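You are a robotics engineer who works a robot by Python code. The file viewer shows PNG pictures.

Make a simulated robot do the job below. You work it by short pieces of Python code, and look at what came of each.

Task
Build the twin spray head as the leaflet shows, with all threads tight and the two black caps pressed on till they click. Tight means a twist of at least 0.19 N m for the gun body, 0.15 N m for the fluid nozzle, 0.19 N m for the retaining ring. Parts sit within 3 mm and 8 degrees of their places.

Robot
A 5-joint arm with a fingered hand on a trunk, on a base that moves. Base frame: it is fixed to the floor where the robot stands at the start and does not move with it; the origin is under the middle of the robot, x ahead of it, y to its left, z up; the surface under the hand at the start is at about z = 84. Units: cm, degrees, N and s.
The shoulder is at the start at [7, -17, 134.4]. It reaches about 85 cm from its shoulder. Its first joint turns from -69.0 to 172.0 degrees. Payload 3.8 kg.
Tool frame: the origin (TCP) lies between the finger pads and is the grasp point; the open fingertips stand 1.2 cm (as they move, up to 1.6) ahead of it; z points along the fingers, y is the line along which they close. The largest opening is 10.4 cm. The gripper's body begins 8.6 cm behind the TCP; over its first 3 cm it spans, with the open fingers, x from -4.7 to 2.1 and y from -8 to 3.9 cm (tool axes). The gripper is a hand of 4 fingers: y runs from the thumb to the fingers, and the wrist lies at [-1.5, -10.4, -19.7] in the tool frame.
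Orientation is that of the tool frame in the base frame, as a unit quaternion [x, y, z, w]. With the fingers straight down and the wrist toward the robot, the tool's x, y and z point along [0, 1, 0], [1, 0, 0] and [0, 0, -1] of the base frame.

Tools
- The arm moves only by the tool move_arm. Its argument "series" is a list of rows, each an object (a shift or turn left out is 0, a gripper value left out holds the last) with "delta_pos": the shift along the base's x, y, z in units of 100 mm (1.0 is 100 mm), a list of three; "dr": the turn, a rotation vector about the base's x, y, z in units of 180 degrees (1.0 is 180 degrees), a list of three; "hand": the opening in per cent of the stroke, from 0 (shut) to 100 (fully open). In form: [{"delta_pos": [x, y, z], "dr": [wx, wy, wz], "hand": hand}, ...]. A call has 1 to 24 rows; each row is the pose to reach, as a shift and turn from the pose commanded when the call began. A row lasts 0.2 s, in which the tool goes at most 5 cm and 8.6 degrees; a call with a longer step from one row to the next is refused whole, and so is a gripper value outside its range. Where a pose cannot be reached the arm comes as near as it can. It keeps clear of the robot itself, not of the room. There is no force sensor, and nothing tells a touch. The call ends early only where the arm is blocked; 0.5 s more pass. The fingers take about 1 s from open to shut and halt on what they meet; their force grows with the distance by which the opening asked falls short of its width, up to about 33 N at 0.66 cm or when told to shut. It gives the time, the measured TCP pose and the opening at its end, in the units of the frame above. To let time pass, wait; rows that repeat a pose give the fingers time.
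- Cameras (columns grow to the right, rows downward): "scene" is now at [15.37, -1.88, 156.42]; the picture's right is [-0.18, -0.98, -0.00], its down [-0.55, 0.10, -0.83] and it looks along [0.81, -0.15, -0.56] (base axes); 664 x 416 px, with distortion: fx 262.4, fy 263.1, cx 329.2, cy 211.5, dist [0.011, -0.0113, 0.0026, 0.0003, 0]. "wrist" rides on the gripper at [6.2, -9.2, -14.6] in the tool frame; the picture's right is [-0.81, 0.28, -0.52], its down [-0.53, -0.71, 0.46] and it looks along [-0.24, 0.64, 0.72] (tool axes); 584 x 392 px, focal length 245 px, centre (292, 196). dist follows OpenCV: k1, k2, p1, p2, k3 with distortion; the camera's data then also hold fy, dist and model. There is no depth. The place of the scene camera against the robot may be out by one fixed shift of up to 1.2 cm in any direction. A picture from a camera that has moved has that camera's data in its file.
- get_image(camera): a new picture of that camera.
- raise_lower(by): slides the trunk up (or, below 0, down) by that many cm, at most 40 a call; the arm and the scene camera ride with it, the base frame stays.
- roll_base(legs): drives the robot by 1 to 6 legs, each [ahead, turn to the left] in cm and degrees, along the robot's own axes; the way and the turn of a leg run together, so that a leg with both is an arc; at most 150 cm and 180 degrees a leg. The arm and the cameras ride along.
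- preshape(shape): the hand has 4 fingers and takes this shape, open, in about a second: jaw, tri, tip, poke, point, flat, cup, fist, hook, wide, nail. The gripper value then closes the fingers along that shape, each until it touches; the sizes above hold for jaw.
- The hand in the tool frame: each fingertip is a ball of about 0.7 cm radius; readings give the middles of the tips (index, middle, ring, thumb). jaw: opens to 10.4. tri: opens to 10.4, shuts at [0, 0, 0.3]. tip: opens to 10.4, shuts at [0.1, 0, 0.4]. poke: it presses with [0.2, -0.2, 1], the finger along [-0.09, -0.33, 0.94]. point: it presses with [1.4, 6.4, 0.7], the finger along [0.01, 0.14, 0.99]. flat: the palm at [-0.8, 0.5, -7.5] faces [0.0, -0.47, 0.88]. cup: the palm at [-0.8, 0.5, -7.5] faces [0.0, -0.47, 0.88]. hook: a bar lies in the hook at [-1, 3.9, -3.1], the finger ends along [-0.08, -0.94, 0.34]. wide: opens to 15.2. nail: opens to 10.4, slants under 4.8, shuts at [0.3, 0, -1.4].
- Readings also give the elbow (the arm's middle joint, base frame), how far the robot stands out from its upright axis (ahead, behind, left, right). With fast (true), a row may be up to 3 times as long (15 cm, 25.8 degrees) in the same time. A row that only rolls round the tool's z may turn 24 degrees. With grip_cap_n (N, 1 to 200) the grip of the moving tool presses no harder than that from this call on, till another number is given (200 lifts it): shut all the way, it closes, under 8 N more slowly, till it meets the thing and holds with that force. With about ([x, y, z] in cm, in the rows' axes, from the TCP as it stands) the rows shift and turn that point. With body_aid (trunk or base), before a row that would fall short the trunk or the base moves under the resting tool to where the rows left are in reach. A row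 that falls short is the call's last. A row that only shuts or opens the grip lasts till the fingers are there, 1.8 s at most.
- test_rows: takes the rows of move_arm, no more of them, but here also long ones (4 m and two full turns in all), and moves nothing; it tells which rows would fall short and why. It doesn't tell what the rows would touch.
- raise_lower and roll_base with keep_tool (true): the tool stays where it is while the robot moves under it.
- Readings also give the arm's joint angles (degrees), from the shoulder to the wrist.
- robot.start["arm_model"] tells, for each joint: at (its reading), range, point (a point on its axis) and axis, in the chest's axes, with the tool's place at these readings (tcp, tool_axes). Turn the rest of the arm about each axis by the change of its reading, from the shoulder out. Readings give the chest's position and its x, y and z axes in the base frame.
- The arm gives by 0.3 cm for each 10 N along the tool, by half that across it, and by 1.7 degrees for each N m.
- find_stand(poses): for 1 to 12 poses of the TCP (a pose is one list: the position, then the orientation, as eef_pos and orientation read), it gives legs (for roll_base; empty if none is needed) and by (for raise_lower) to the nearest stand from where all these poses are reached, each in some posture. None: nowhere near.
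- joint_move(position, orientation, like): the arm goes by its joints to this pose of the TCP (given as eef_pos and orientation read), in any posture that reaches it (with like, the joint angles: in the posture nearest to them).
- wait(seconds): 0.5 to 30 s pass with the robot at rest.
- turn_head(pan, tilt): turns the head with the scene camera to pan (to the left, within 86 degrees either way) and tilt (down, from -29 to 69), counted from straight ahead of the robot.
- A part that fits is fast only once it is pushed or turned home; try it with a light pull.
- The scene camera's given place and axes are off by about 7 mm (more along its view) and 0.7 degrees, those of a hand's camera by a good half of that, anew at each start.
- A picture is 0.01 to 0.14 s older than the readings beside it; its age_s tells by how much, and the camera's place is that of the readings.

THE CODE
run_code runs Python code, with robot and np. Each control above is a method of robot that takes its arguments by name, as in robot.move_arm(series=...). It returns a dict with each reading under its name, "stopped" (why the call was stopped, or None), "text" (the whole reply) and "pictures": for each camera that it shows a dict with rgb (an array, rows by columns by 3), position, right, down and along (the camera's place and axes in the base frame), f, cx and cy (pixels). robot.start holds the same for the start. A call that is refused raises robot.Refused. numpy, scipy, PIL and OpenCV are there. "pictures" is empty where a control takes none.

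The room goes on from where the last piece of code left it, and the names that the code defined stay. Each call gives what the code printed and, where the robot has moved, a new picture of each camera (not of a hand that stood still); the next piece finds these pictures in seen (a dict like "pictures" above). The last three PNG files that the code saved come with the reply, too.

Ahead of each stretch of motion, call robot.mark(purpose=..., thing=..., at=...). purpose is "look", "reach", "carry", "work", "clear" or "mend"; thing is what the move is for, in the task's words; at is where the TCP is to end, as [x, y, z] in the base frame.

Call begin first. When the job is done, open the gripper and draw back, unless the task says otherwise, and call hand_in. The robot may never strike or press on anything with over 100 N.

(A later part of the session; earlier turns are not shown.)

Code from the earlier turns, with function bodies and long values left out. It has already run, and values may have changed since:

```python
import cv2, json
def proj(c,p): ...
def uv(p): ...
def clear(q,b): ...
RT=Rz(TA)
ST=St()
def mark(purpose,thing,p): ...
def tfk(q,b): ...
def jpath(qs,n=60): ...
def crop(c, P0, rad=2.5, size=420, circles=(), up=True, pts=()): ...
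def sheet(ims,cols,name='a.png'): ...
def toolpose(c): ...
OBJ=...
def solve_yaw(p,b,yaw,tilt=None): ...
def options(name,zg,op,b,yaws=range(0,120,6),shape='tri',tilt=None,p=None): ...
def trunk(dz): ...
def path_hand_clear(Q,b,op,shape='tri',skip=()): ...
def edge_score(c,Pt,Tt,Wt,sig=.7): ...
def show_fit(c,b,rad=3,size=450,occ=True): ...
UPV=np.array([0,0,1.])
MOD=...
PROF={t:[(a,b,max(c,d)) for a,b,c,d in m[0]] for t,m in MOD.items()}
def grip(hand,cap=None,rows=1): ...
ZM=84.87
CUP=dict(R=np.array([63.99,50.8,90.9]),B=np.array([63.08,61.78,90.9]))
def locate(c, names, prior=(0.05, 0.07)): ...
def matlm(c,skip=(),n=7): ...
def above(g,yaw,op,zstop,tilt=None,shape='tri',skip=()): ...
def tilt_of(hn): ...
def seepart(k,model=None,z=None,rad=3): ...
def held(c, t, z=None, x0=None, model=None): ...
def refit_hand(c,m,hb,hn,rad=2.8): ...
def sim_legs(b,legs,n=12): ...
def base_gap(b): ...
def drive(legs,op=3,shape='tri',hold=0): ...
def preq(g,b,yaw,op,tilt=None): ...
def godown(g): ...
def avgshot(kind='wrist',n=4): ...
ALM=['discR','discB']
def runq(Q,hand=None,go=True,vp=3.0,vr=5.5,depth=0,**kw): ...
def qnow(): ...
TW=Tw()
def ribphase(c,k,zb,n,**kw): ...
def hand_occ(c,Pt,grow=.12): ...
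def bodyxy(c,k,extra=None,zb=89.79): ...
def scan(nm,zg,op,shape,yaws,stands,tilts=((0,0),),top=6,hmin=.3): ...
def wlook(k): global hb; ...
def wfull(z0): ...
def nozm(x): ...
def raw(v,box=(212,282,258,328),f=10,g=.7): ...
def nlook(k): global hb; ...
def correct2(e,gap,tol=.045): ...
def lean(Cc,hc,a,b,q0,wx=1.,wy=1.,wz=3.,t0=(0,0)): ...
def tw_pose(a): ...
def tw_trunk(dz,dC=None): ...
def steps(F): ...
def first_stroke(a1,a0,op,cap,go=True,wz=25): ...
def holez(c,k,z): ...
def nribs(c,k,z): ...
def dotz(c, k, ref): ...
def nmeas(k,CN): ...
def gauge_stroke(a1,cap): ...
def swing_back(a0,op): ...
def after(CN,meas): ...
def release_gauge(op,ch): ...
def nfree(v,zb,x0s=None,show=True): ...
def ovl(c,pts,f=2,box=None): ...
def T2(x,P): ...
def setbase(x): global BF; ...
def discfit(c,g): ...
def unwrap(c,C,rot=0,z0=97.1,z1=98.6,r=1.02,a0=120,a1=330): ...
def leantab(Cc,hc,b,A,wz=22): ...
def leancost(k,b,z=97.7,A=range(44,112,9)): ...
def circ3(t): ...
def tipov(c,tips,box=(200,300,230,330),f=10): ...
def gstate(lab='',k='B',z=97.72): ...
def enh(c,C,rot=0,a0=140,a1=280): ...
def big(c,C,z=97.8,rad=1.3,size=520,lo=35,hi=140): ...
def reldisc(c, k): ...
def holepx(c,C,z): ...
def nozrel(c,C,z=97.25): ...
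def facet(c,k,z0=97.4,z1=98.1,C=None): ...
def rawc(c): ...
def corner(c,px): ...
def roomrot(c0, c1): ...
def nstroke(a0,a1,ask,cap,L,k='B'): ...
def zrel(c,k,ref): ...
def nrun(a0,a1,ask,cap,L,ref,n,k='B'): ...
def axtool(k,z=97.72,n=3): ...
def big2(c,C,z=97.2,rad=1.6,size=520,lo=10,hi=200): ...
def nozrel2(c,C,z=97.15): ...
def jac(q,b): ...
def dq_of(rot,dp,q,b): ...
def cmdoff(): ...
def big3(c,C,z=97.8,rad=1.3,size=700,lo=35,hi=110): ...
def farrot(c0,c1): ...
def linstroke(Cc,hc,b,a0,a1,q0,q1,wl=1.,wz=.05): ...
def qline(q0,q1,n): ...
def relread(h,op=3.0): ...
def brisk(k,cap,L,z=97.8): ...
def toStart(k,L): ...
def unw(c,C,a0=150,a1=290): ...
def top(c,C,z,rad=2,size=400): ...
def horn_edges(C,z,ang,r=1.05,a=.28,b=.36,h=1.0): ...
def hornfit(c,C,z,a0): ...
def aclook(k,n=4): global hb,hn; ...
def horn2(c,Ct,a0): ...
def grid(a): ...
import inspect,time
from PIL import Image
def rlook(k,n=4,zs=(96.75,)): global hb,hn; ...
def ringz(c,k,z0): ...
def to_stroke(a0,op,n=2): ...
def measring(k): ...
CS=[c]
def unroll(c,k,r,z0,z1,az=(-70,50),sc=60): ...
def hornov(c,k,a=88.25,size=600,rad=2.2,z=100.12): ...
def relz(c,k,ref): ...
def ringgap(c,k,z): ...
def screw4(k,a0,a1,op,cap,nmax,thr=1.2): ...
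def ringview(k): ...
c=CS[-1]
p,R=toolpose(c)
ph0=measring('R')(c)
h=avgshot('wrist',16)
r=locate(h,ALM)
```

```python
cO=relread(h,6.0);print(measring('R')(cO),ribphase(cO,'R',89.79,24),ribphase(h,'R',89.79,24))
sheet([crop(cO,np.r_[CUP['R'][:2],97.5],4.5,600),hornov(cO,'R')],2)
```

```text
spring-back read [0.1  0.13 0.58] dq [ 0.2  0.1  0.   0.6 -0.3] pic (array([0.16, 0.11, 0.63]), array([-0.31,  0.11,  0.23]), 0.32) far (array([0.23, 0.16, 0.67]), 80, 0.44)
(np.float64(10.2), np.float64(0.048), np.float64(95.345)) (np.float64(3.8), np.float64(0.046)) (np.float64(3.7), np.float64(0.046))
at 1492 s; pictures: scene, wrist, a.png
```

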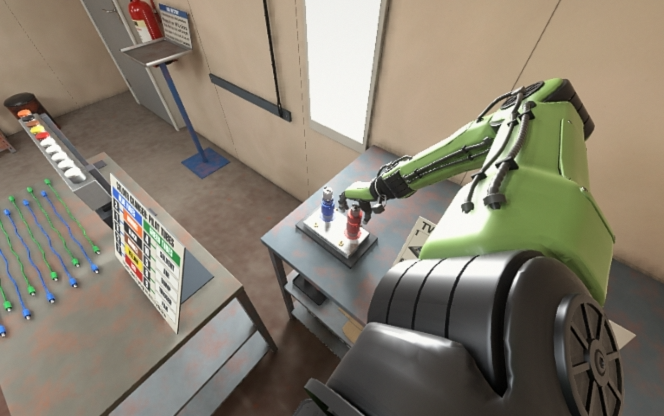

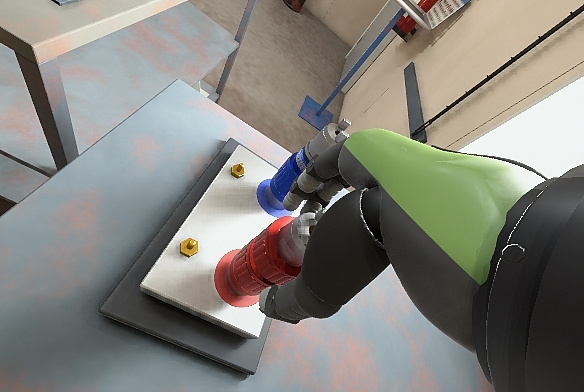

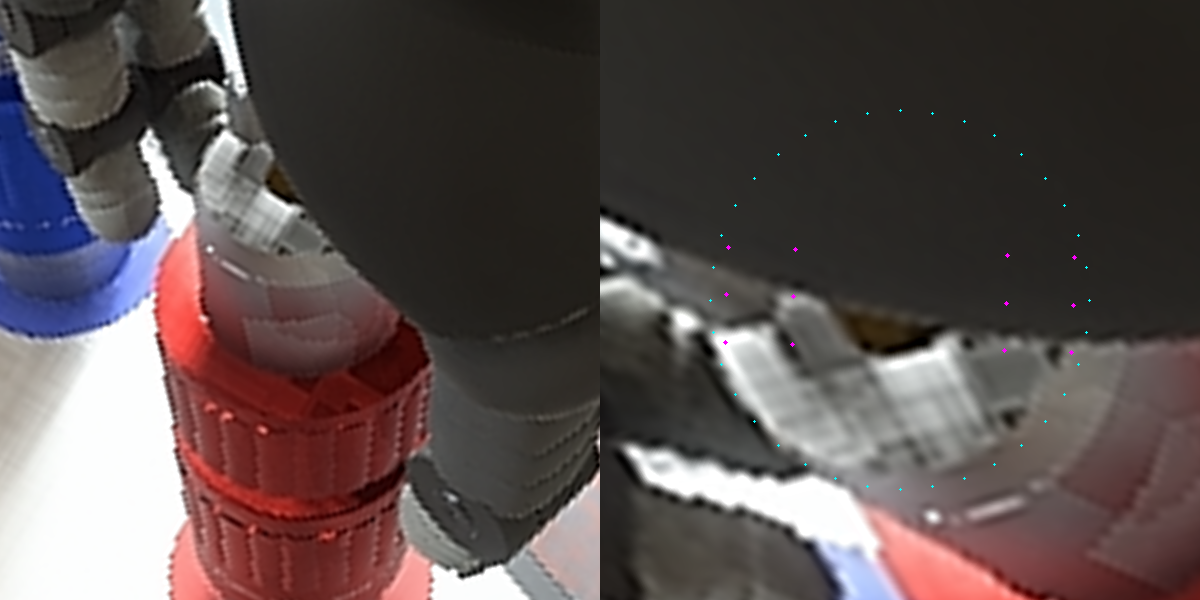

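```python
mark('clear','red retaining ring',ST.p+[0,0,148.2-ST.b[3]])
trunk(148.2-ST.b[3])
c=avgshot('wrist',8);r=locate(c,ALM);print(r[0],r[1].round(2),bodyxy(c,'R'),bodyxy(c,'B'),ringz(c,'R',95.33))
print(horn2(c,np.r_[CUP['R'][:2],100.12],88))
sheet([crop(c,np.r_[CUP['R'][:2],97.5],5,600),hornov(c,'R',z=101.)],2)
OBJ['cupR']=('cupRing',*OBJ['cupR'][1:]);print(OBJ,PROF['cupRing'])
```

```text
['discR', 'discB'] [-0.   -0.02 -0.01 -0.02  0.   -0.04] (array([ 0.02, -0.  ]), np.float64(0.9)) (array([0.01, 0.06]), np.float64(1.33)) (np.float64(95.242), np.float64(1.0), 'tool-z of bottom 8.18')
(array([83.12,  0.03,  0.18]), np.float64(1.04))
{'ndlA': ('holder', np.float64(88.86631845295425), np.float64(-0.745667678654194)), 'ndlB': ('holder', np.float64(102.72918573117258), np.float64(1.4337980154752727)), 'ringB': ('ring', np.float64(102.1048899727464), np.float64(-10.695417828440664)), 'capA': ('cap', np.float64(94.86503164315224), np.float64(16.450410005688664)), 'capB': ('cap', np.float64(104.7542332863808), np.float64(-2.8021401908397685)), 'peg0': ('peg', np.float64(87.61582636970978), np.float64(7.133755838297758)), 'peg1': ('peg', np.float64(86.49157261635779), np.float64(14.233738806200545)), 'peg2': ('peg', np.float64(100.30114153068362), np.float64(16.83293174158436)), 'peg3': ('peg', np.float64(101.40533606798851), np.float64(9.016625109430993)), 'cupR': ('cupRing', np.float64(65.34117910149408), np.float64(48.13756610014227), 87.52), 'cupB': ('cupAc', np.float64(65.67999999999999), np.float64(59.15), 87.52)} [(0, 2.3, 1.8), (2.3, 7.0, 2.19), (7.0, 8.73, 1.77), (8.73, 9.3, 1.65), (9.3, 10.8, 0.59), (10.8, 11.4, 0.2), (9.3, 9.7, 1.12), (9.7, 10.9, 1.05), (10.9, 12.0, 0.9), (9.2, 13.55, 1.7), (7, 11.2, 2.3)]
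at 1493 s; pictures: scene, wrist, a.png
```

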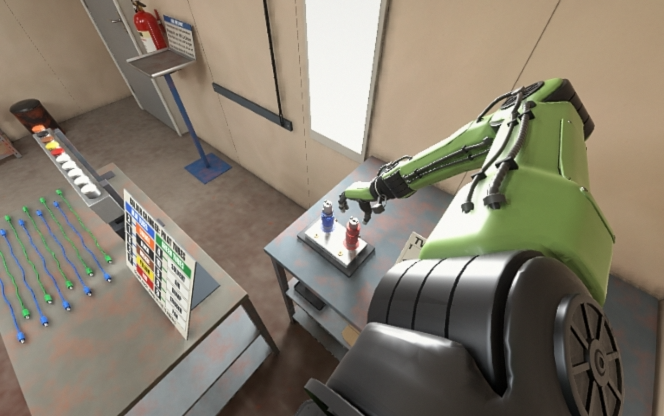

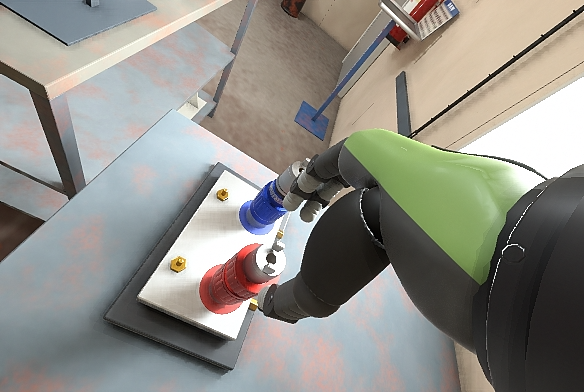

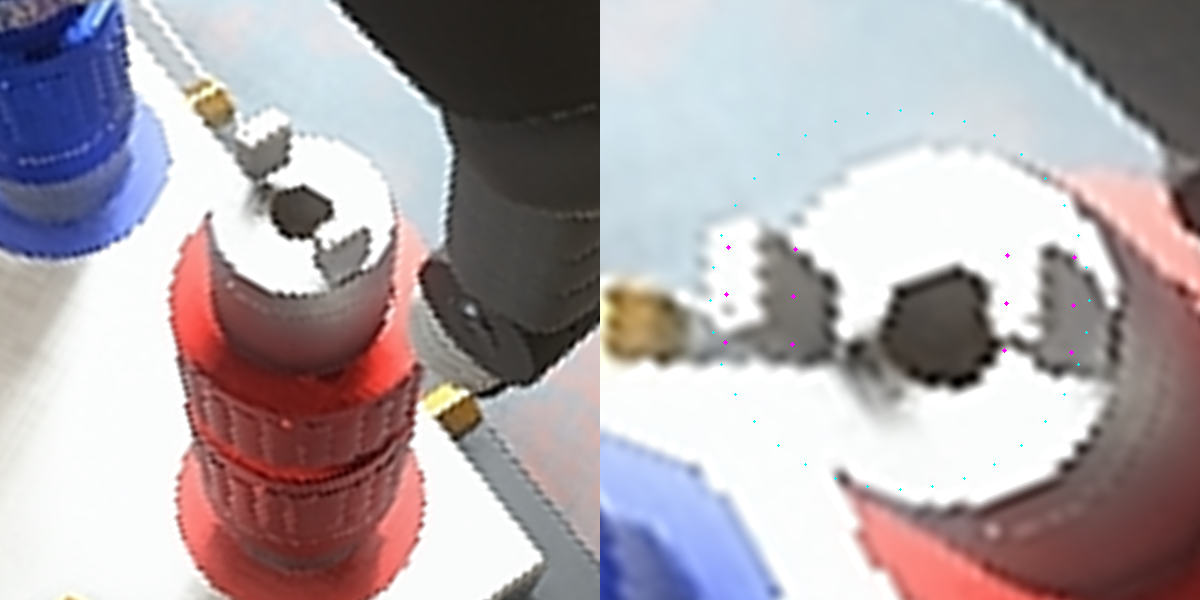

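```python
print(MOD['ac'],MOD['ring'])
C=CUP['R'][:2]
def capfit(c,k):
    C=CUP[k][:2];m=MOD['ac'];out=[]
    for z in np.arange(99.7,100.7,.05):
        t=np.radians(np.arange(0,360,6));P=np.c_[C[0]+RT_*np.cos(t),C[1]+RT_*np.sin(t),0*t+z];Tn=np.c_[-np.sin(t),np.cos(t),0*t];mk=~hand_occ(c,P,.25)
        out.append(edge_score(c,P[mk],Tn[mk],np.ones(mk.sum()),.7))
    return np.array(out).round(1)
for RT_ in (1.2,1.25,1.3,1.39): print(RT_,capfit(c,'R'))
f=lambda z:(*MOD['ac'][:2],np.r_[C,z],UPV)
sheet([show_fit(c,f(96.75),3.6,600),show_fit(c,f(96.95),3.6,600)],2)
```

```text
([(0, 0.25, 1.68, 1.68), (0.25, 3.35, 1.39, 1.39)], [(3.35, 0.49)]) ([(0, 2.4, 2.24, 2.24)], [(2.4, 1.49)])
1.2 [0.6 0.6 0.6 0.7 0.8 0.8 0.8 0.8 0.8 0.8 0.7 0.6 0.4 0.3 0.3 0.3 0.4 0.5 0.5 0.5]
1.25 [0.6 0.6 0.6 0.6 0.6 0.7 0.8 0.9 0.8 0.8 0.8 0.8 0.8 0.7 0.7 0.7 0.7 0.6 0.6 0.6]
1.3 [0.6 0.6 0.6 0.6 0.6 0.6 0.7 0.8 0.9 0.9 1.  1.  1.  1.1 1.1 1.  0.9 0.8 0.8 0.7]
1.39 [0.5 0.5 0.5 0.5 0.5 0.5 0.5 0.5 0.6 0.6 0.8 1.  1.1 1.2 1.2 1.2 1.1 1.  0.9 0.8]
at 1493 s; pictures: a.png
```

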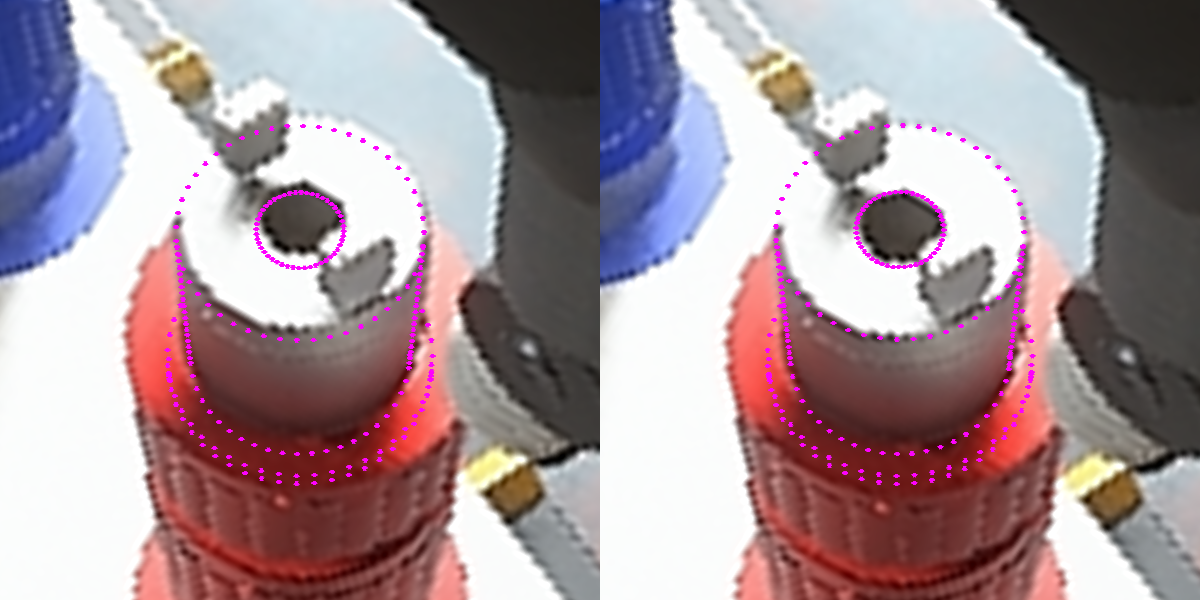

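```python
s=avgshot('scene',12);rs=locate(s,ALM);print(rs[0],rs[1].round(2),uv(s['position']),bodyxy(s,'R'),bodyxy(s,'B'))
fk=lambda k,z:(*MOD['ac'][:2],np.r_[CUP[k][:2],z],UPV)
cR=c
sheet([show_fit(s,fk('R',96.75),4.5,600),show_fit(s,fk('B',96.75),4.5,600),show_fit(c,fk('B',96.75),3.6,600),crop(s,np.r_[(CUP['R'][:2]+CUP['B'][:2])/2,96],10,600)],2)
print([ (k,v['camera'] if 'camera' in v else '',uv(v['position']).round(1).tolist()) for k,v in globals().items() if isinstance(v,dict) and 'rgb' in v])
```

```text
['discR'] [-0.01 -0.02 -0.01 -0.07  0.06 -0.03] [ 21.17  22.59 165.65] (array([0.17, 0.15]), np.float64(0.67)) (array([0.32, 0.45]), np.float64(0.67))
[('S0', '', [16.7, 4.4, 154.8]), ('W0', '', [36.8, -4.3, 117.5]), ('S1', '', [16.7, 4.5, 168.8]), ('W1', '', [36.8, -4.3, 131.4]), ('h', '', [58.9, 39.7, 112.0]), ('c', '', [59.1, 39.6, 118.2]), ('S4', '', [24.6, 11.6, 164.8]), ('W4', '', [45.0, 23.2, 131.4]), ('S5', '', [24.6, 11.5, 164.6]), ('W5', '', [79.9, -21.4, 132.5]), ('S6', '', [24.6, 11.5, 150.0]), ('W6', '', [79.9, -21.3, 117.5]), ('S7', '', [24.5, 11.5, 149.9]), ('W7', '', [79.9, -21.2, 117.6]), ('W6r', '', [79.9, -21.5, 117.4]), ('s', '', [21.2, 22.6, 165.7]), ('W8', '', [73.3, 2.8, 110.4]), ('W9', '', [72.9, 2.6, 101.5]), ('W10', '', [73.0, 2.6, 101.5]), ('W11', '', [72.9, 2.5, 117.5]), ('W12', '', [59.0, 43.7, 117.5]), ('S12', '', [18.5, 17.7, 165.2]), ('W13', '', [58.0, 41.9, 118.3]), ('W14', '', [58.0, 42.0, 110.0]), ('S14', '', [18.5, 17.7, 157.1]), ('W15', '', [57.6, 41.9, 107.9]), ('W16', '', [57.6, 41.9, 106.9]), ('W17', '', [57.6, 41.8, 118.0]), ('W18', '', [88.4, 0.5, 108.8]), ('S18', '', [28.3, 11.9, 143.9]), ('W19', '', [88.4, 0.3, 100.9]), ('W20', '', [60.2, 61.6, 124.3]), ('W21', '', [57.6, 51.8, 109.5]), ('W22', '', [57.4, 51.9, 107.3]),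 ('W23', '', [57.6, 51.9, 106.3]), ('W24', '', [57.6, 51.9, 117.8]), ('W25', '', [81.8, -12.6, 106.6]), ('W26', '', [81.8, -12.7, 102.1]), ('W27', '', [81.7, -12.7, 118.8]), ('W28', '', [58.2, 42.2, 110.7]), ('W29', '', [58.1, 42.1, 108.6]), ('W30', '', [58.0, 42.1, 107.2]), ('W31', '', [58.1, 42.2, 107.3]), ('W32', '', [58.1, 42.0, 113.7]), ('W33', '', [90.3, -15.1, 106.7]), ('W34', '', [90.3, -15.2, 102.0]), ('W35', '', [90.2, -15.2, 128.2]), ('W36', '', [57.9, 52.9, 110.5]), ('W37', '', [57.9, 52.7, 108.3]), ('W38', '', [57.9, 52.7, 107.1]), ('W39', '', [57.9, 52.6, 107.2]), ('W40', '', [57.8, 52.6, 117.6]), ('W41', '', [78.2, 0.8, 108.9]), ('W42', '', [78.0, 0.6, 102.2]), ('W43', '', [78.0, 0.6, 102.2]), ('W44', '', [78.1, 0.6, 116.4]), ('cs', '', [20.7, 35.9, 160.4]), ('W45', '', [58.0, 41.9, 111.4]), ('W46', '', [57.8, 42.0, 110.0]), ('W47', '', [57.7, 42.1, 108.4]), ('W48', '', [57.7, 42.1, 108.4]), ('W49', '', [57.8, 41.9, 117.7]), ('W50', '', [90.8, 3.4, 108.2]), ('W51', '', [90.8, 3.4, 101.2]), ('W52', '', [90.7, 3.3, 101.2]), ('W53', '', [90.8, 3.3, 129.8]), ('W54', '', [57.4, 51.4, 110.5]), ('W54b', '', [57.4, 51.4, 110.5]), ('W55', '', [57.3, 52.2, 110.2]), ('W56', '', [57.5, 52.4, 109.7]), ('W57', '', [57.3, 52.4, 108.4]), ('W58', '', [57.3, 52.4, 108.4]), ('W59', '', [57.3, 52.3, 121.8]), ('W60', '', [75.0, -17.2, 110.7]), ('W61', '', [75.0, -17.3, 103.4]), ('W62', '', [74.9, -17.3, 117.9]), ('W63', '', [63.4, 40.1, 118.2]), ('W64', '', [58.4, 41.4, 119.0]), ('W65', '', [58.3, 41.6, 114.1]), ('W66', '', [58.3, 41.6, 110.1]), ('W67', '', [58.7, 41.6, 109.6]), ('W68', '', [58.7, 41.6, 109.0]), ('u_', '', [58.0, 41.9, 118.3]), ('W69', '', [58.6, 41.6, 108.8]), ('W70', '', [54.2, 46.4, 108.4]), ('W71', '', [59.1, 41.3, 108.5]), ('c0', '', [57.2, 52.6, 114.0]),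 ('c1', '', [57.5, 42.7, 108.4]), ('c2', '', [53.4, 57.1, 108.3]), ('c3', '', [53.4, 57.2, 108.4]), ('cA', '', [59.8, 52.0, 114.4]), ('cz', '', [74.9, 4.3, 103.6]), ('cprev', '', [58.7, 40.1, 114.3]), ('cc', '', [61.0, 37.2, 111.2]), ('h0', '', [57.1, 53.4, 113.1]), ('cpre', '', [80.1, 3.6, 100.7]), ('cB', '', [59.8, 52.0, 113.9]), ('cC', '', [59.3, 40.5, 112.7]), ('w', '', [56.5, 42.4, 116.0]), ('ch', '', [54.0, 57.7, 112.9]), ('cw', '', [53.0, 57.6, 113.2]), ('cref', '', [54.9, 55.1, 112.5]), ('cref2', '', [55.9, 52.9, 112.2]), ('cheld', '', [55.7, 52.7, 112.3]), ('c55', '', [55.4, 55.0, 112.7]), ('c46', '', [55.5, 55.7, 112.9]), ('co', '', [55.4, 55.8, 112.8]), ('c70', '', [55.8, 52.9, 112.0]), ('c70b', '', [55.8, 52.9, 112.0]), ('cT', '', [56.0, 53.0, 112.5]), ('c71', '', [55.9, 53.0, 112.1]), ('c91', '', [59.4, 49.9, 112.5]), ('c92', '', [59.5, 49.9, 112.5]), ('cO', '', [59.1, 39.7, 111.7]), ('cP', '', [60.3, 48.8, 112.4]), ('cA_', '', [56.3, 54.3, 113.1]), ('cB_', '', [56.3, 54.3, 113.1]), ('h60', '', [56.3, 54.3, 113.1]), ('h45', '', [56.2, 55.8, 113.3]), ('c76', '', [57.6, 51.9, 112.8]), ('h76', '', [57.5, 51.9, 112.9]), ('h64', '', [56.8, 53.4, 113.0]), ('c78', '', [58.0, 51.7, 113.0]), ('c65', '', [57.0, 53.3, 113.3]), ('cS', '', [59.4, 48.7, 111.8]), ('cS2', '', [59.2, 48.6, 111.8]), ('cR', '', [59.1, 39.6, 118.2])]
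at 1493 s; pictures: a.png
```

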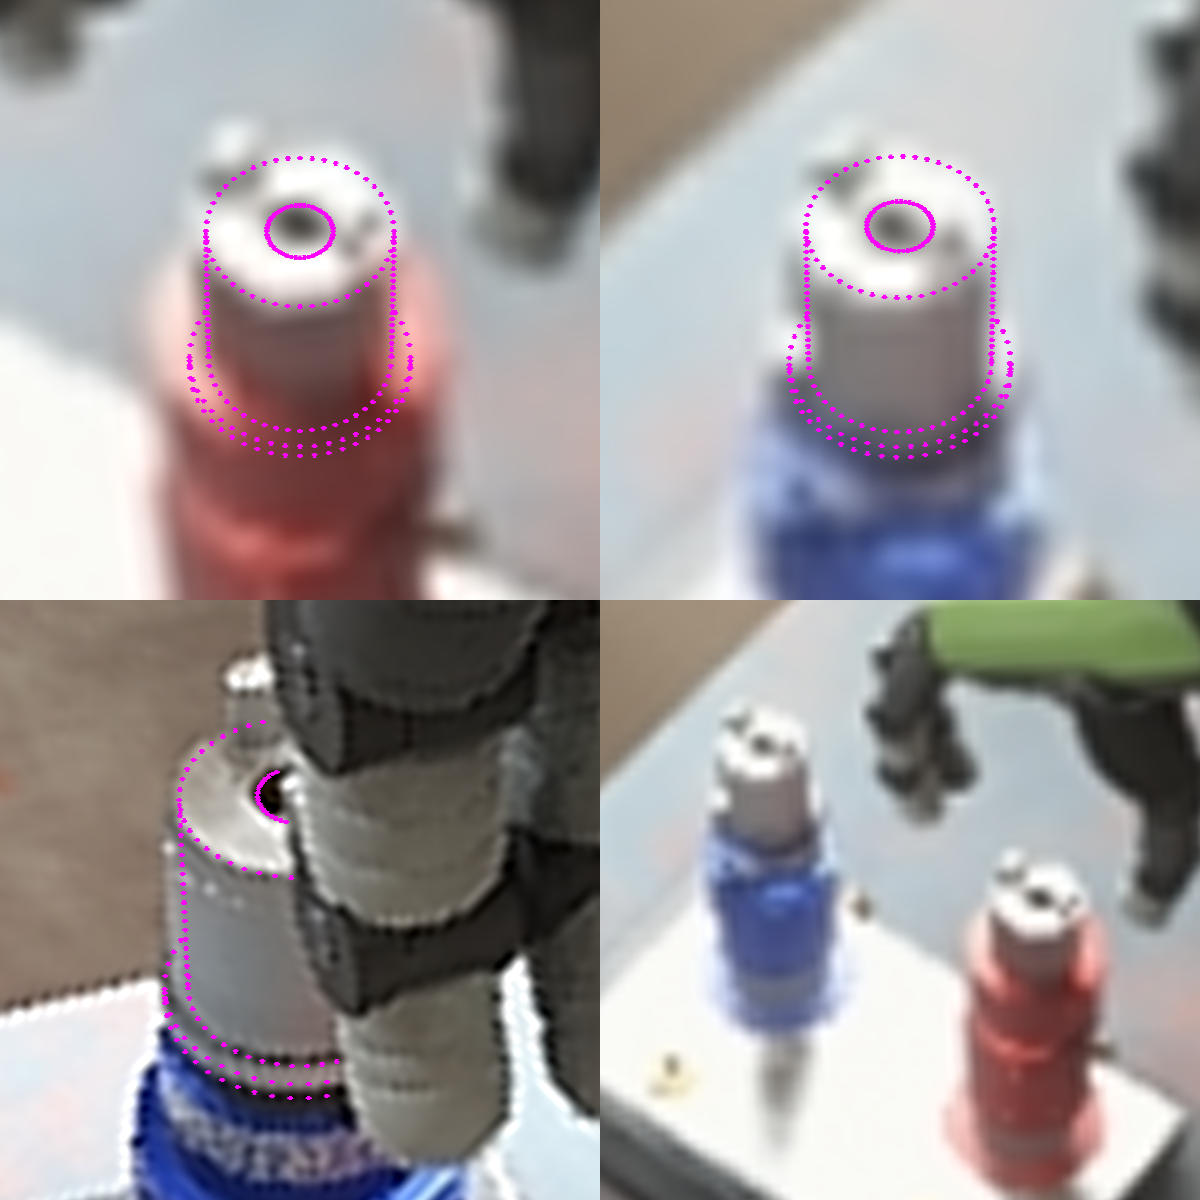

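```python
ims=[]
for cc,k in [(CS[0],'R'),(CS[1],'R'),(CS[2],'R'),(CS[4],'R'),(CS[8],'R'),(CS[12],'R'),(CS[17],'R'),(CS[19],'R'),(h,'R'),(cO,'R'),(cR,'R'),(cR,'B')]:
    if cc is CS[1]: locate(cc,ALM)
    a=unroll(cc,k,1.39,96.2,101,az=(-30,10),sc=120);b=unroll(cc,k,2.2,93.4,95,az=(-30,10),sc=120)
    for z in (100.12,97.73): a[int((101-z)*120),::5]=(255,0,255)
    b[int((95-93.9)*120),::5]=(0,255,255);im=np.vstack([a,b]);im[:,-2:]=0;ims.append(im)
sheet(ims,12)
```

```text
at 1493 s; pictures: a.png
```

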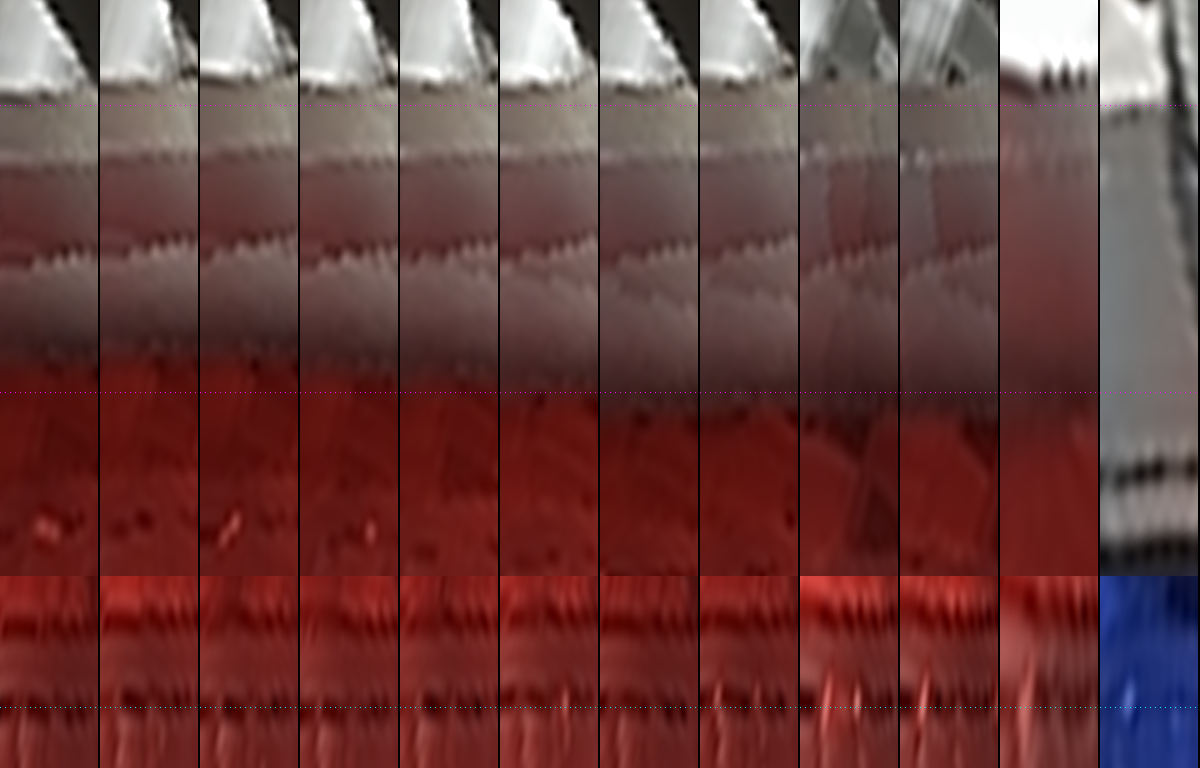

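```python
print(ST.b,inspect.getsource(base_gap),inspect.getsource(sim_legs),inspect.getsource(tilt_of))
t0=time.time()
stands=[(13.28,v,hd) for v in (11,4,-3,-10) for hd in (48,54,60,66)]
stands=[b for b in stands if base_gap((*b,148))>.4]
out=scan('ringB',ZM+1.6,6.2,'tri',[6,12,18,24],stands,tilts=[(-4,0),(-8,0),(-12,0)],top=0)
for tl in [(-4,0),(-8,0),(-12,0)]:
    for o in [o for o in out if o[3]==tl][:6]: print(o)
print(time.time()-t0)
```

```text
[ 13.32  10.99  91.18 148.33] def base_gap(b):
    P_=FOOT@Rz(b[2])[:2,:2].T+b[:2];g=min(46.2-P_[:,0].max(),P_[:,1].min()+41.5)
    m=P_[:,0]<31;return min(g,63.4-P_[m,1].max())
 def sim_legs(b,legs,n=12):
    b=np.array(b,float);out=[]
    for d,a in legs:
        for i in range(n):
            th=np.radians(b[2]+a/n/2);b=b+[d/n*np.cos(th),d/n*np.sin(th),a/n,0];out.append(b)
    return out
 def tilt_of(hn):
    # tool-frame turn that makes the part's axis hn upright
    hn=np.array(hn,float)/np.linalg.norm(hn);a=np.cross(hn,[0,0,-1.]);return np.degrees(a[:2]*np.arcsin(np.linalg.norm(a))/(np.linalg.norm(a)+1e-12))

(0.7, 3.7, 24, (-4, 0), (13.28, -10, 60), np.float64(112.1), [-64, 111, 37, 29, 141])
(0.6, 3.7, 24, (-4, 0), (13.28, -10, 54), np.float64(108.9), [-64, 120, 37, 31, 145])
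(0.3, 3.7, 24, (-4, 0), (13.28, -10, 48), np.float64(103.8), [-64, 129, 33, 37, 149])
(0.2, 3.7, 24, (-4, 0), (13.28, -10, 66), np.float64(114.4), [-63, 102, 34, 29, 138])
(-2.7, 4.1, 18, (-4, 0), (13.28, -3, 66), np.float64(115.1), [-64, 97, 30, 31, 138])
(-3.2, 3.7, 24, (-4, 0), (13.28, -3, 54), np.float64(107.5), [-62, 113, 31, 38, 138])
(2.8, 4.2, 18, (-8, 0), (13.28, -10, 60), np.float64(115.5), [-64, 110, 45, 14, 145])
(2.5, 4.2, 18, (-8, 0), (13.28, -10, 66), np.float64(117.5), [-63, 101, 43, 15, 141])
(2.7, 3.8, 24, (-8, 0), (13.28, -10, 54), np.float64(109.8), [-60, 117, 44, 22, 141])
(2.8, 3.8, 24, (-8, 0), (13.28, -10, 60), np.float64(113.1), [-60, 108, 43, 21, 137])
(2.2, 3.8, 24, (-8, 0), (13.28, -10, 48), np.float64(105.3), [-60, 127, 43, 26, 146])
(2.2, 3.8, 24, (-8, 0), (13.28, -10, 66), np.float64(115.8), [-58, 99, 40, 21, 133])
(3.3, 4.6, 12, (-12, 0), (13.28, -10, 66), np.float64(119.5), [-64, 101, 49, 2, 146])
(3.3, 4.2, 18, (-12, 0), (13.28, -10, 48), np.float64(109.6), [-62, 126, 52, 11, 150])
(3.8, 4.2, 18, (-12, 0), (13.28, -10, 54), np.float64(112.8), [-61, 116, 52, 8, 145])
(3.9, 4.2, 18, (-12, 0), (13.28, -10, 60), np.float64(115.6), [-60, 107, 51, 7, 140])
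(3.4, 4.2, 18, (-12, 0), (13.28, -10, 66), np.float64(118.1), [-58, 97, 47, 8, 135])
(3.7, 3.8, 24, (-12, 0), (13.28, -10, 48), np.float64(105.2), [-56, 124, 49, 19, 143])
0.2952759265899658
at 1493 s; pictures: none, as the robot has not moved
```

```python
stands=[(13.28,v,hd) for v in (11,5,0,-4,-7,-10,-13,-16) for hd in (48,52,56,60,64,68,72)]
stands=[b for b in stands if base_gap((*b,148))>.4];print(len(stands),sorted(set(b[1] for b in stands)))
tls=[(0,0),(-2,0),(-4,0),(-6,0),(-8,0),(-12,0),(-4,-4),(-4,4),(0,-5),(0,5)]
out=scan('ringB',ZM+1.6,6.2,'tri',[12,15,18,21,24,27,30,33],stands,tilts=tls,top=0)
for tl in tls:
    O=[o for o in out if o[3]==tl]
    if O: print(tl,'best',max(O,key=lambda o:o[0]));O=[o for o in O if o[0]>1.5]
    if O: print('     nearest',max(O,key=lambda o:o[4][1]+o[0]*.1))
```

```text
49 [-13, -10, -7, -4, 0, 5, 11]
(-2, 0) best (0.4, 3.3, 30, (-2, 0), (13.28, -13, 56), np.float64(103.6), [-64, 121, 26, 45, 143])
(-4, 0) best (1.7, 3.5, 27, (-4, 0), (13.28, -13, 56), np.float64(108.1), [-64, 120, 36, 33, 144])
     nearest (1.7, 3.5, 27, (-4, 0), (13.28, -13, 56), np.float64(108.1), [-64, 120, 36, 33, 144])
(-6, 0) best (3.0, 3.8, 24, (-6, 0), (13.28, -13, 60), np.float64(112.6), [-64, 113, 41, 23, 143])
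     nearest (2.1, 3.9, 21, (-6, 0), (13.28, -10, 60), np.float64(114.0), [-64, 110, 42, 21, 143])
(-8, 0) best (3.9, 3.8, 24, (-8, 0), (13.28, -13, 60), np.float64(112.9), [-61, 111, 45, 19, 141])
     nearest (1.8, 4.2, 18, (-8, 0), (13.28, -7, 56), np.float64(113.7), [-63, 112, 45, 17, 144])
(-12, 0) best (5.5, 3.5, 30, (-12, 0), (13.28, -13, 56), np.float64(107.7), [-53, 114, 48, 21, 133])
     nearest (1.7, 4.6, 12, (-12, 0), (13.28, -4, 56), np.float64(115.9), [-62, 108, 50, 6, 144])
(-4, -4) best (1.8, 3.3, 30, (-4, -4), (13.28, -13, 64), np.float64(113.5), [-64, 108, 37, 27, 135])
     nearest (1.8, 3.3, 30, (-4, -4), (13.28, -13, 64), np.float64(113.5), [-64, 108, 37, 27, 135])
(-4, 4) best (2.0, 4.0, 21, (-4, 4), (13.28, -13, 56), np.float64(108.8), [-64, 119, 37, 31, 151])
     nearest (2.0, 4.0, 21, (-4, 4), (13.28, -13, 56), np.float64(108.8), [-64, 119, 37, 31, 151])
at 1493 s; pictures: none, as the robot has not moved
```

```python
bP=(13.28,-11.,60.);g=np.array([*OBJ['ringB'][1:3],ZM+1.6]);yaw=24;tilt=(-6,0);op=6.2
s_,R=solve_yaw(g,bP,yaw,tilt);zt,qg=max(s_,key=lambda a:a[0]);print(zt,qg,clear(qg,(*bP,zt)).min())
Q=jpath([qnow(),qg]);print(len(Q),path_hand_clear(Q,ST.b,6,'tri'),min(clear(q,ST.b).min() for q in Q));print(np.array([tfk(q,ST.b)[0] for q in Q]).round(1)[:6])
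legs=[[-22,0],[0,60-ST.b[2]]];Bs=sim_legs(ST.b,legs);print(Bs[-1],min(base_gap(b) for b in Bs),min(clear(qg,b).min() for b in Bs))
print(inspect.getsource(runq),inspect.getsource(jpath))
```

```text
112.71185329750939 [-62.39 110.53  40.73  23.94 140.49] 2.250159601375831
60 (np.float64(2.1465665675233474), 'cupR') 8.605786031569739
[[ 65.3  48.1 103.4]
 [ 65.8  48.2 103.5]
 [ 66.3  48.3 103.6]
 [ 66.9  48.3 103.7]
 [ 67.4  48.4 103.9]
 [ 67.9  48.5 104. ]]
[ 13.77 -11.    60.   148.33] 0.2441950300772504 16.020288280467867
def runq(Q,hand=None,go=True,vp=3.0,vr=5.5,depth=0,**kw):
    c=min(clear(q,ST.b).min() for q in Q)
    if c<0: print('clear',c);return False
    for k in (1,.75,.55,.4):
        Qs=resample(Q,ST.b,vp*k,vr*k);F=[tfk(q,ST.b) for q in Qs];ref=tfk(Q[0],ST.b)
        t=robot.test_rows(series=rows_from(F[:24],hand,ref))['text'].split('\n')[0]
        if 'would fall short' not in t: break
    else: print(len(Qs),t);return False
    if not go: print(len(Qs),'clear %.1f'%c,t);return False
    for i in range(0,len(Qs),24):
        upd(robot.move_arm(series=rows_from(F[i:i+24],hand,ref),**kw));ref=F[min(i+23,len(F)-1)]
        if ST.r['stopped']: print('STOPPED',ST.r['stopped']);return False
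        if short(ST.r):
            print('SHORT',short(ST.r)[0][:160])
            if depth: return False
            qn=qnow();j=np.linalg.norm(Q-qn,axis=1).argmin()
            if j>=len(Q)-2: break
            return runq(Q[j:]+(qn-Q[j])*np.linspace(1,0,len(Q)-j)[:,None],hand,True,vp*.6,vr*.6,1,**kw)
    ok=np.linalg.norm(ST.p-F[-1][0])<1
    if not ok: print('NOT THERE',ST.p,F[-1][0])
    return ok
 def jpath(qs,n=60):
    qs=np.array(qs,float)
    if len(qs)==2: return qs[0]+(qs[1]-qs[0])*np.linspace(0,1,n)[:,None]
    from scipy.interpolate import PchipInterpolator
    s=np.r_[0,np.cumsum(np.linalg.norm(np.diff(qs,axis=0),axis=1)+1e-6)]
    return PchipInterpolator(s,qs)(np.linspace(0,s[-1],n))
at 1493 s; pictures: none, as the robot has not moved
```

```python
mark('reach','blue retaining ring',g)
zt,qg=preq(g,bP,yaw,op,tilt)
drive([[-22,-2.6],[0,60-ST.b[2]+2.6]],op)
print(base_gap(ST.b))
options('ringB',ZM+1.6,op,ST.b,yaws=[21,24,27],tilt=tilt)
```

```text
drive: arm 15.9 base 0.7 hand 28.0 [ 13.27 -10.99  60.   148.33]
   landed [ 13.21 -11.41  59.95 148.37] None
1.7396276747072363
21 hand 3.9 capB [(113.8, [-65, 112, 42, 21, 145], 2.5)]
24 hand 3.8 capB [(112.5, [-63, 111, 41, 24, 141], 2.3)]
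27 hand 3.6 capB [(111.1, [-61, 111, 39, 28, 138], 2.0)]
at 1501 s; pictures: scene, wrist
```

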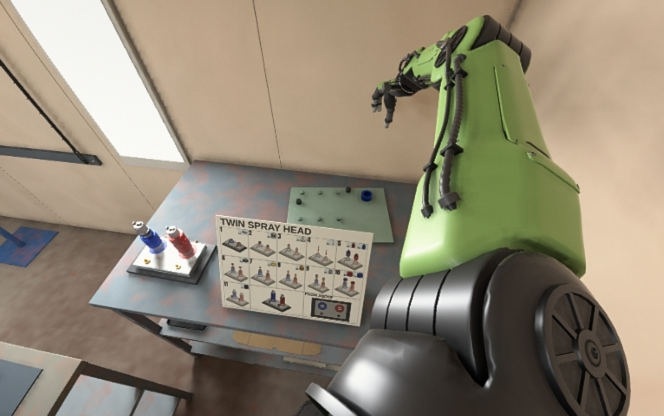

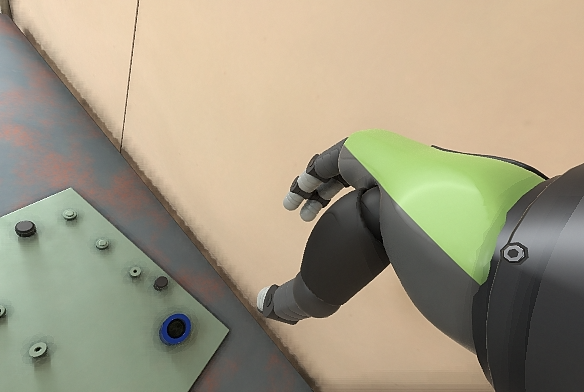

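```python
s=avgshot('scene',12);Image.fromarray(s['rgb'][265:335,210:380]).resize((1360,560),Image.LANCZOS).save('c2.png')
R=above(g,yaw,op,ZM+5.2,tilt,skip=['ringB'])
c,x=seepart('ringB',rad=4)
```

```text
trunk 112.5 [-62.67 111.15  40.56  24.03 141.12] arm clear 2.3 hand (np.float64(3.750417919330557), 'capB')
t 1506.1 p [102.14 -10.84  90.17] yaw 23.8 z-axis [5.24 2.58] q [-62.5 110.8  40.4  24.4 141. ] b [ 13.27 -11.32  59.95 116.31] op 6.07 stop None
1 [-0.04  0.04 -0.04  0.02  0.04  0.02] tcp [102.07 -10.89  90.32] ringB [102.11 -10.77] map [102.1 -10.7] score 1.44
at 1506 s; pictures: scene, wrist, c2.png, c1.png
```

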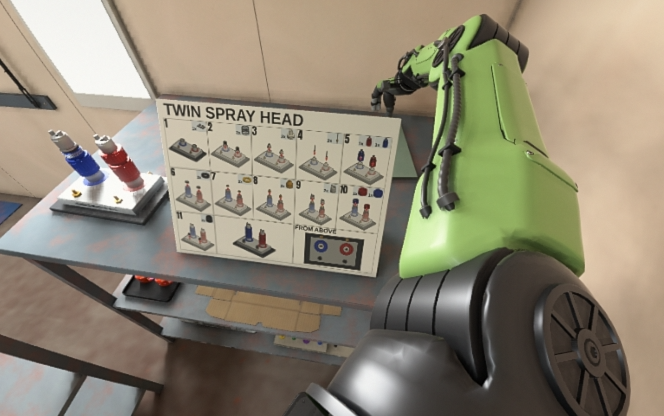

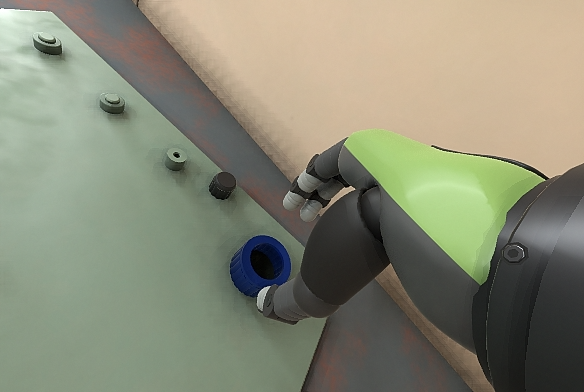

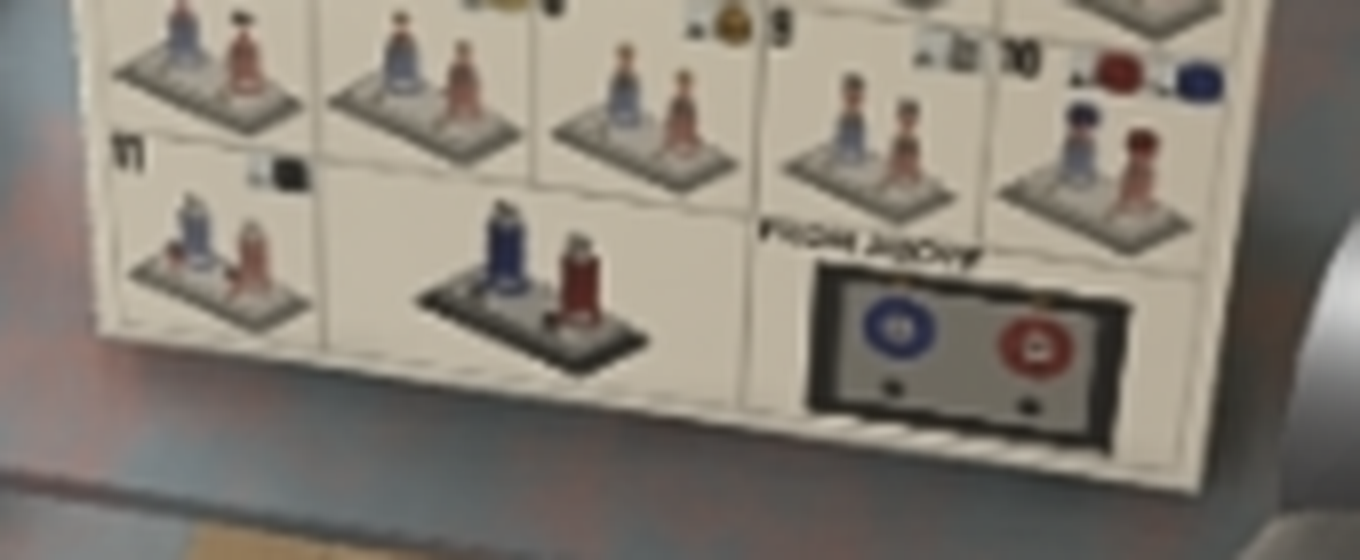

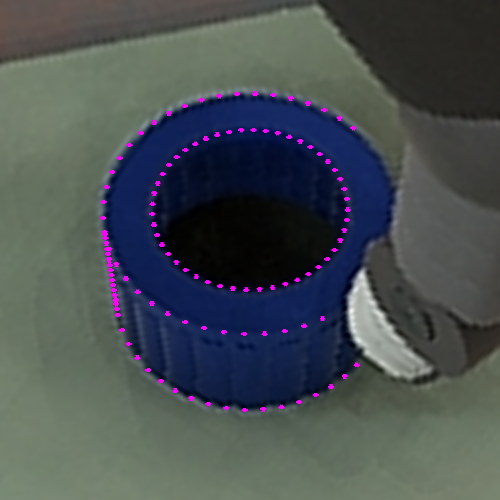

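```python
sS=avgshot('scene',12)
g=np.array([102.06,-10.74,ZM+1.78]);godown(g)
sS2=avgshot('scene',12)
grip(0,7,3);c=avgshot('wrist',3);locate(c,matlm(c,['ringB']));hb,hn,x,sc=held(c,'ring');print('op',ST.op,ST.tips[[0,1,3]].round(2).tolist(),hb,hn,x,sc)
assert 3.2<ST.op<4.2
mark('carry','blue retaining ring',np.r_[CUP['B'][:2],97.5])
trunk(148.2-ST.b[3]);OBJ.pop('ringB')
c=avgshot('wrist',4);x,ims=refit_hand(c,MOD['ring'],hb,hn,3.6);sheet(ims,2);print(ST.op)
Image.fromarray(sS2['rgb'][60:230,30:190]).resize((960,1020),Image.BICUBIC).save('c1.png')
Image.fromarray(sS2['rgb'][180:275,160:390]).resize((1380,570),Image.LANCZOS).save('c2.png')
```

```text
t 1507.6 p [102.06 -10.7   86.43] yaw 23.8 z-axis [5.38 2.64] q [-62.6 111.   40.5  24.2 141.2] b [ 13.09 -11.27  59.95 112.59] op 6.07 stop None
op 3.87 [[0.87, 2.56, 0.33], [-0.88, 2.64, 0.44], [-0.04, -2.87, 0.26]] [-0.08 -0.06  1.67] [ 0.    0.1  -0.99] [102.16 -10.71] 1.3677061855580492
in hand: was [-0.08 -0.06  0.    0.1 ] free [-0.09 -0.06  0.01  0.08] 1.79 no tilt [-0.07 -0.11] 1.75
3.73
at 1514 s; pictures: scene, wrist, a.png, c1.png, c2.png
```

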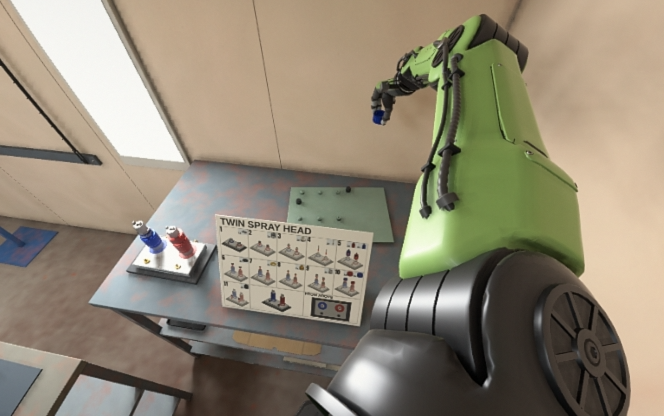

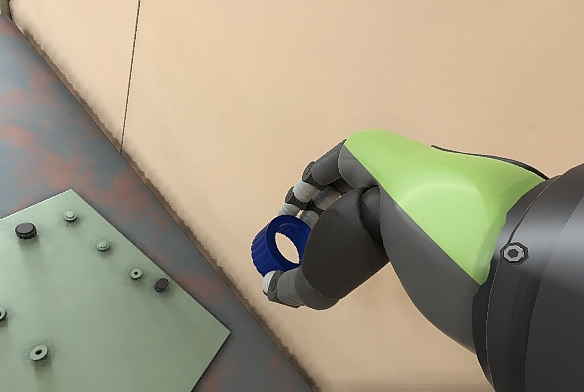

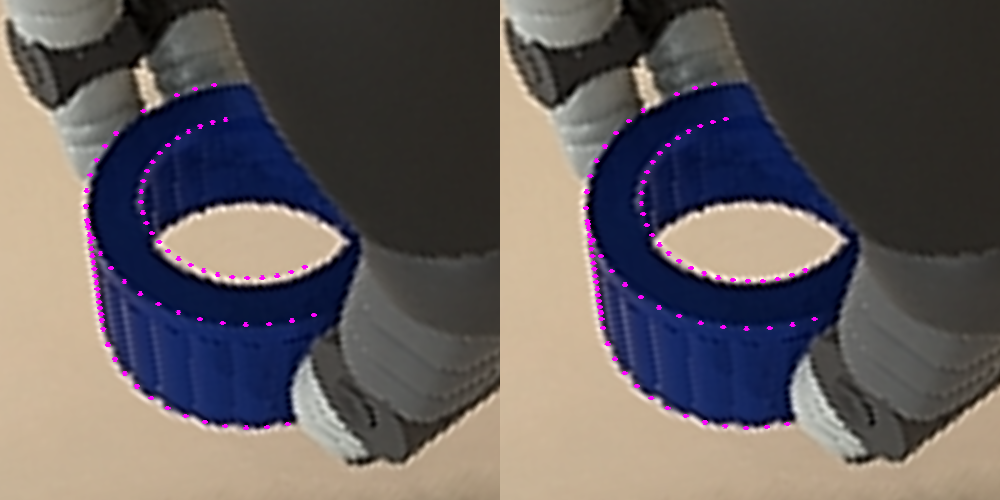

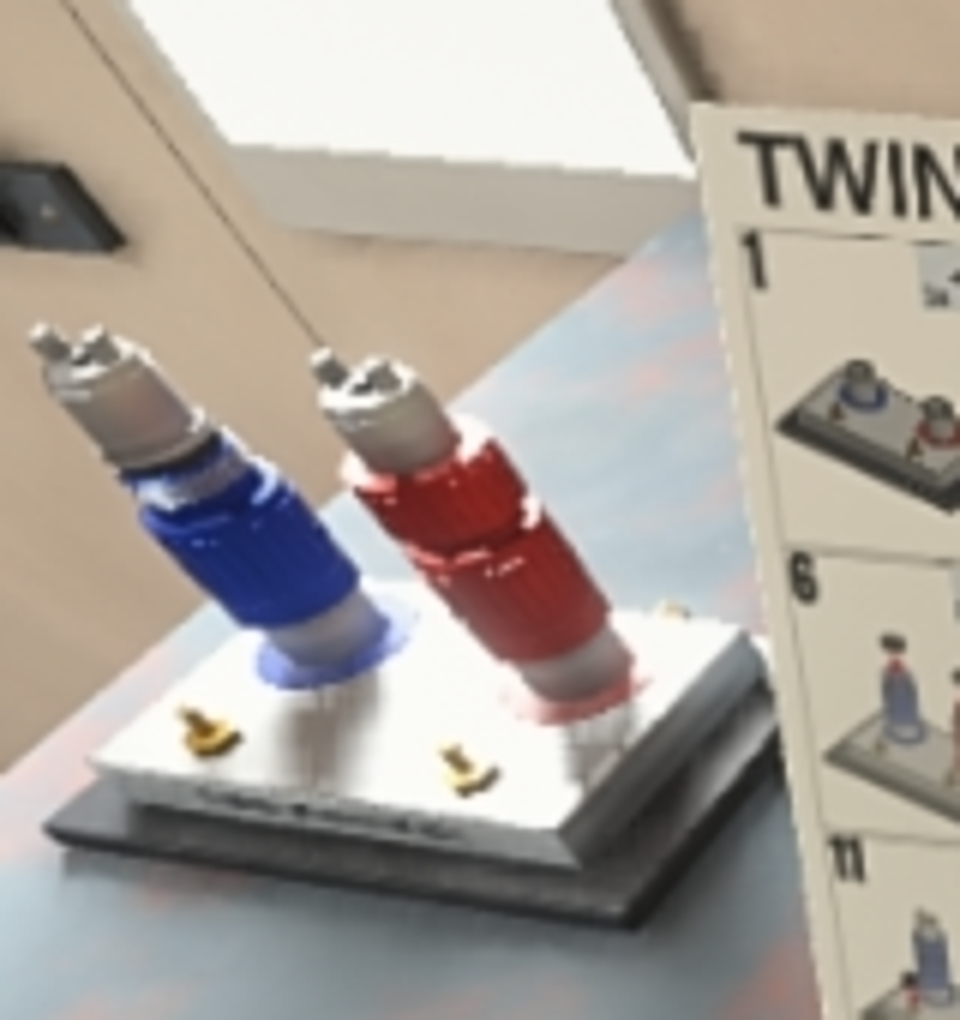

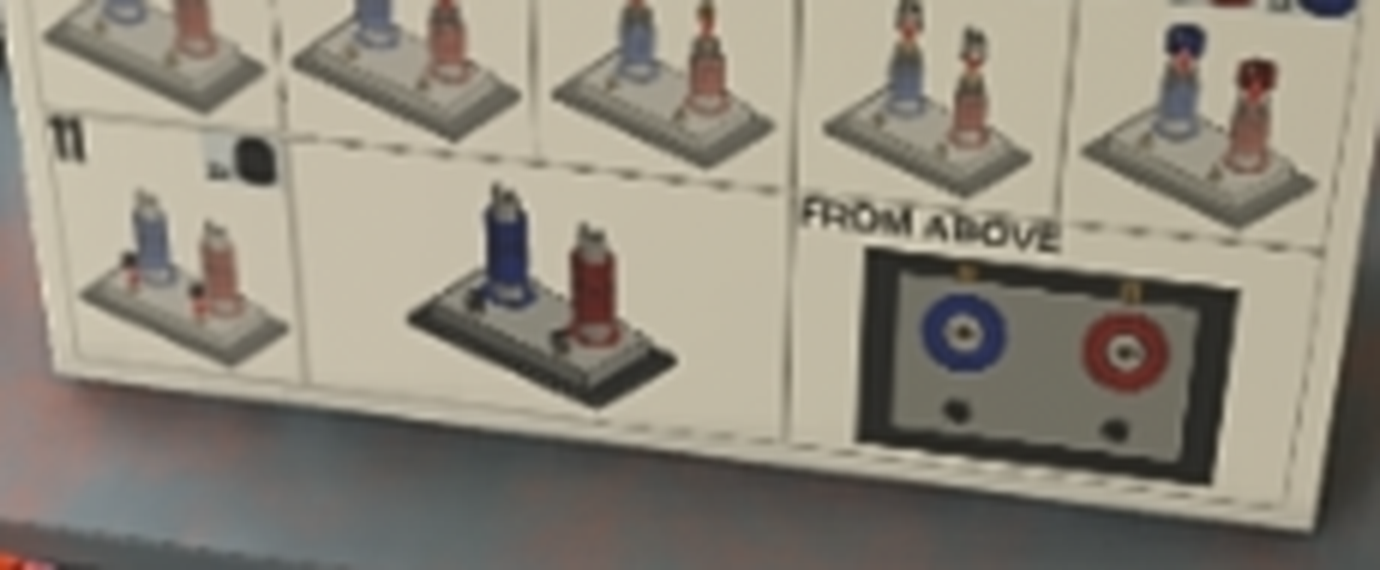

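```python
hb=np.array([-.09,-.06,1.67]);hn=np.array([x[2],x[3],-1.]);hn/=np.linalg.norm(hn);print(hn,tilt_of(hn))
def side(c,k,dx=(0,0),z0=88.5,z1=102,w=3.,sc=75):
    o=uv(c['position']);C=CUP[k][:2]+dx;d=C-o[:2];d/=np.linalg.norm(d);n=np.array([d[1],-d[0]])
    X,Z_=np.meshgrid(np.arange(-w,w,1/sc),np.arange(z1,z0,-1/sc));Pt=np.stack([C[0]+n[0]*X,C[1]+n[1]*X,Z_],-1).reshape(-1,3)
    m=proj(c,Pt@RT.T).astype(np.float32);return cv2.remap(c['rgb'],m[:,0].reshape(X.shape),m[:,1].reshape(X.shape),cv2.INTER_CUBIC)
print(uv(sS2['position']))
ims=[]
for k in 'BR':
    d,sc_=bodyxy(sS2,k);print(k,d,sc_);im=side(sS2,k,d)
    for z in (101,100.12,96.75,94.5,89.8): im[int((102-z)*75),::6]=(255,0,255)
    im[::6,225]=(0,255,255);ims.append(im)
sheet(ims,2)
```

```text
[ 0.01  0.08 -1.  ] [-4.73  0.61]
[ 25.96  -5.51 129.88]
B [0.11 0.26] 0.72
R [0.24 0.29] 0.64
at 1514 s; pictures: a.png
```

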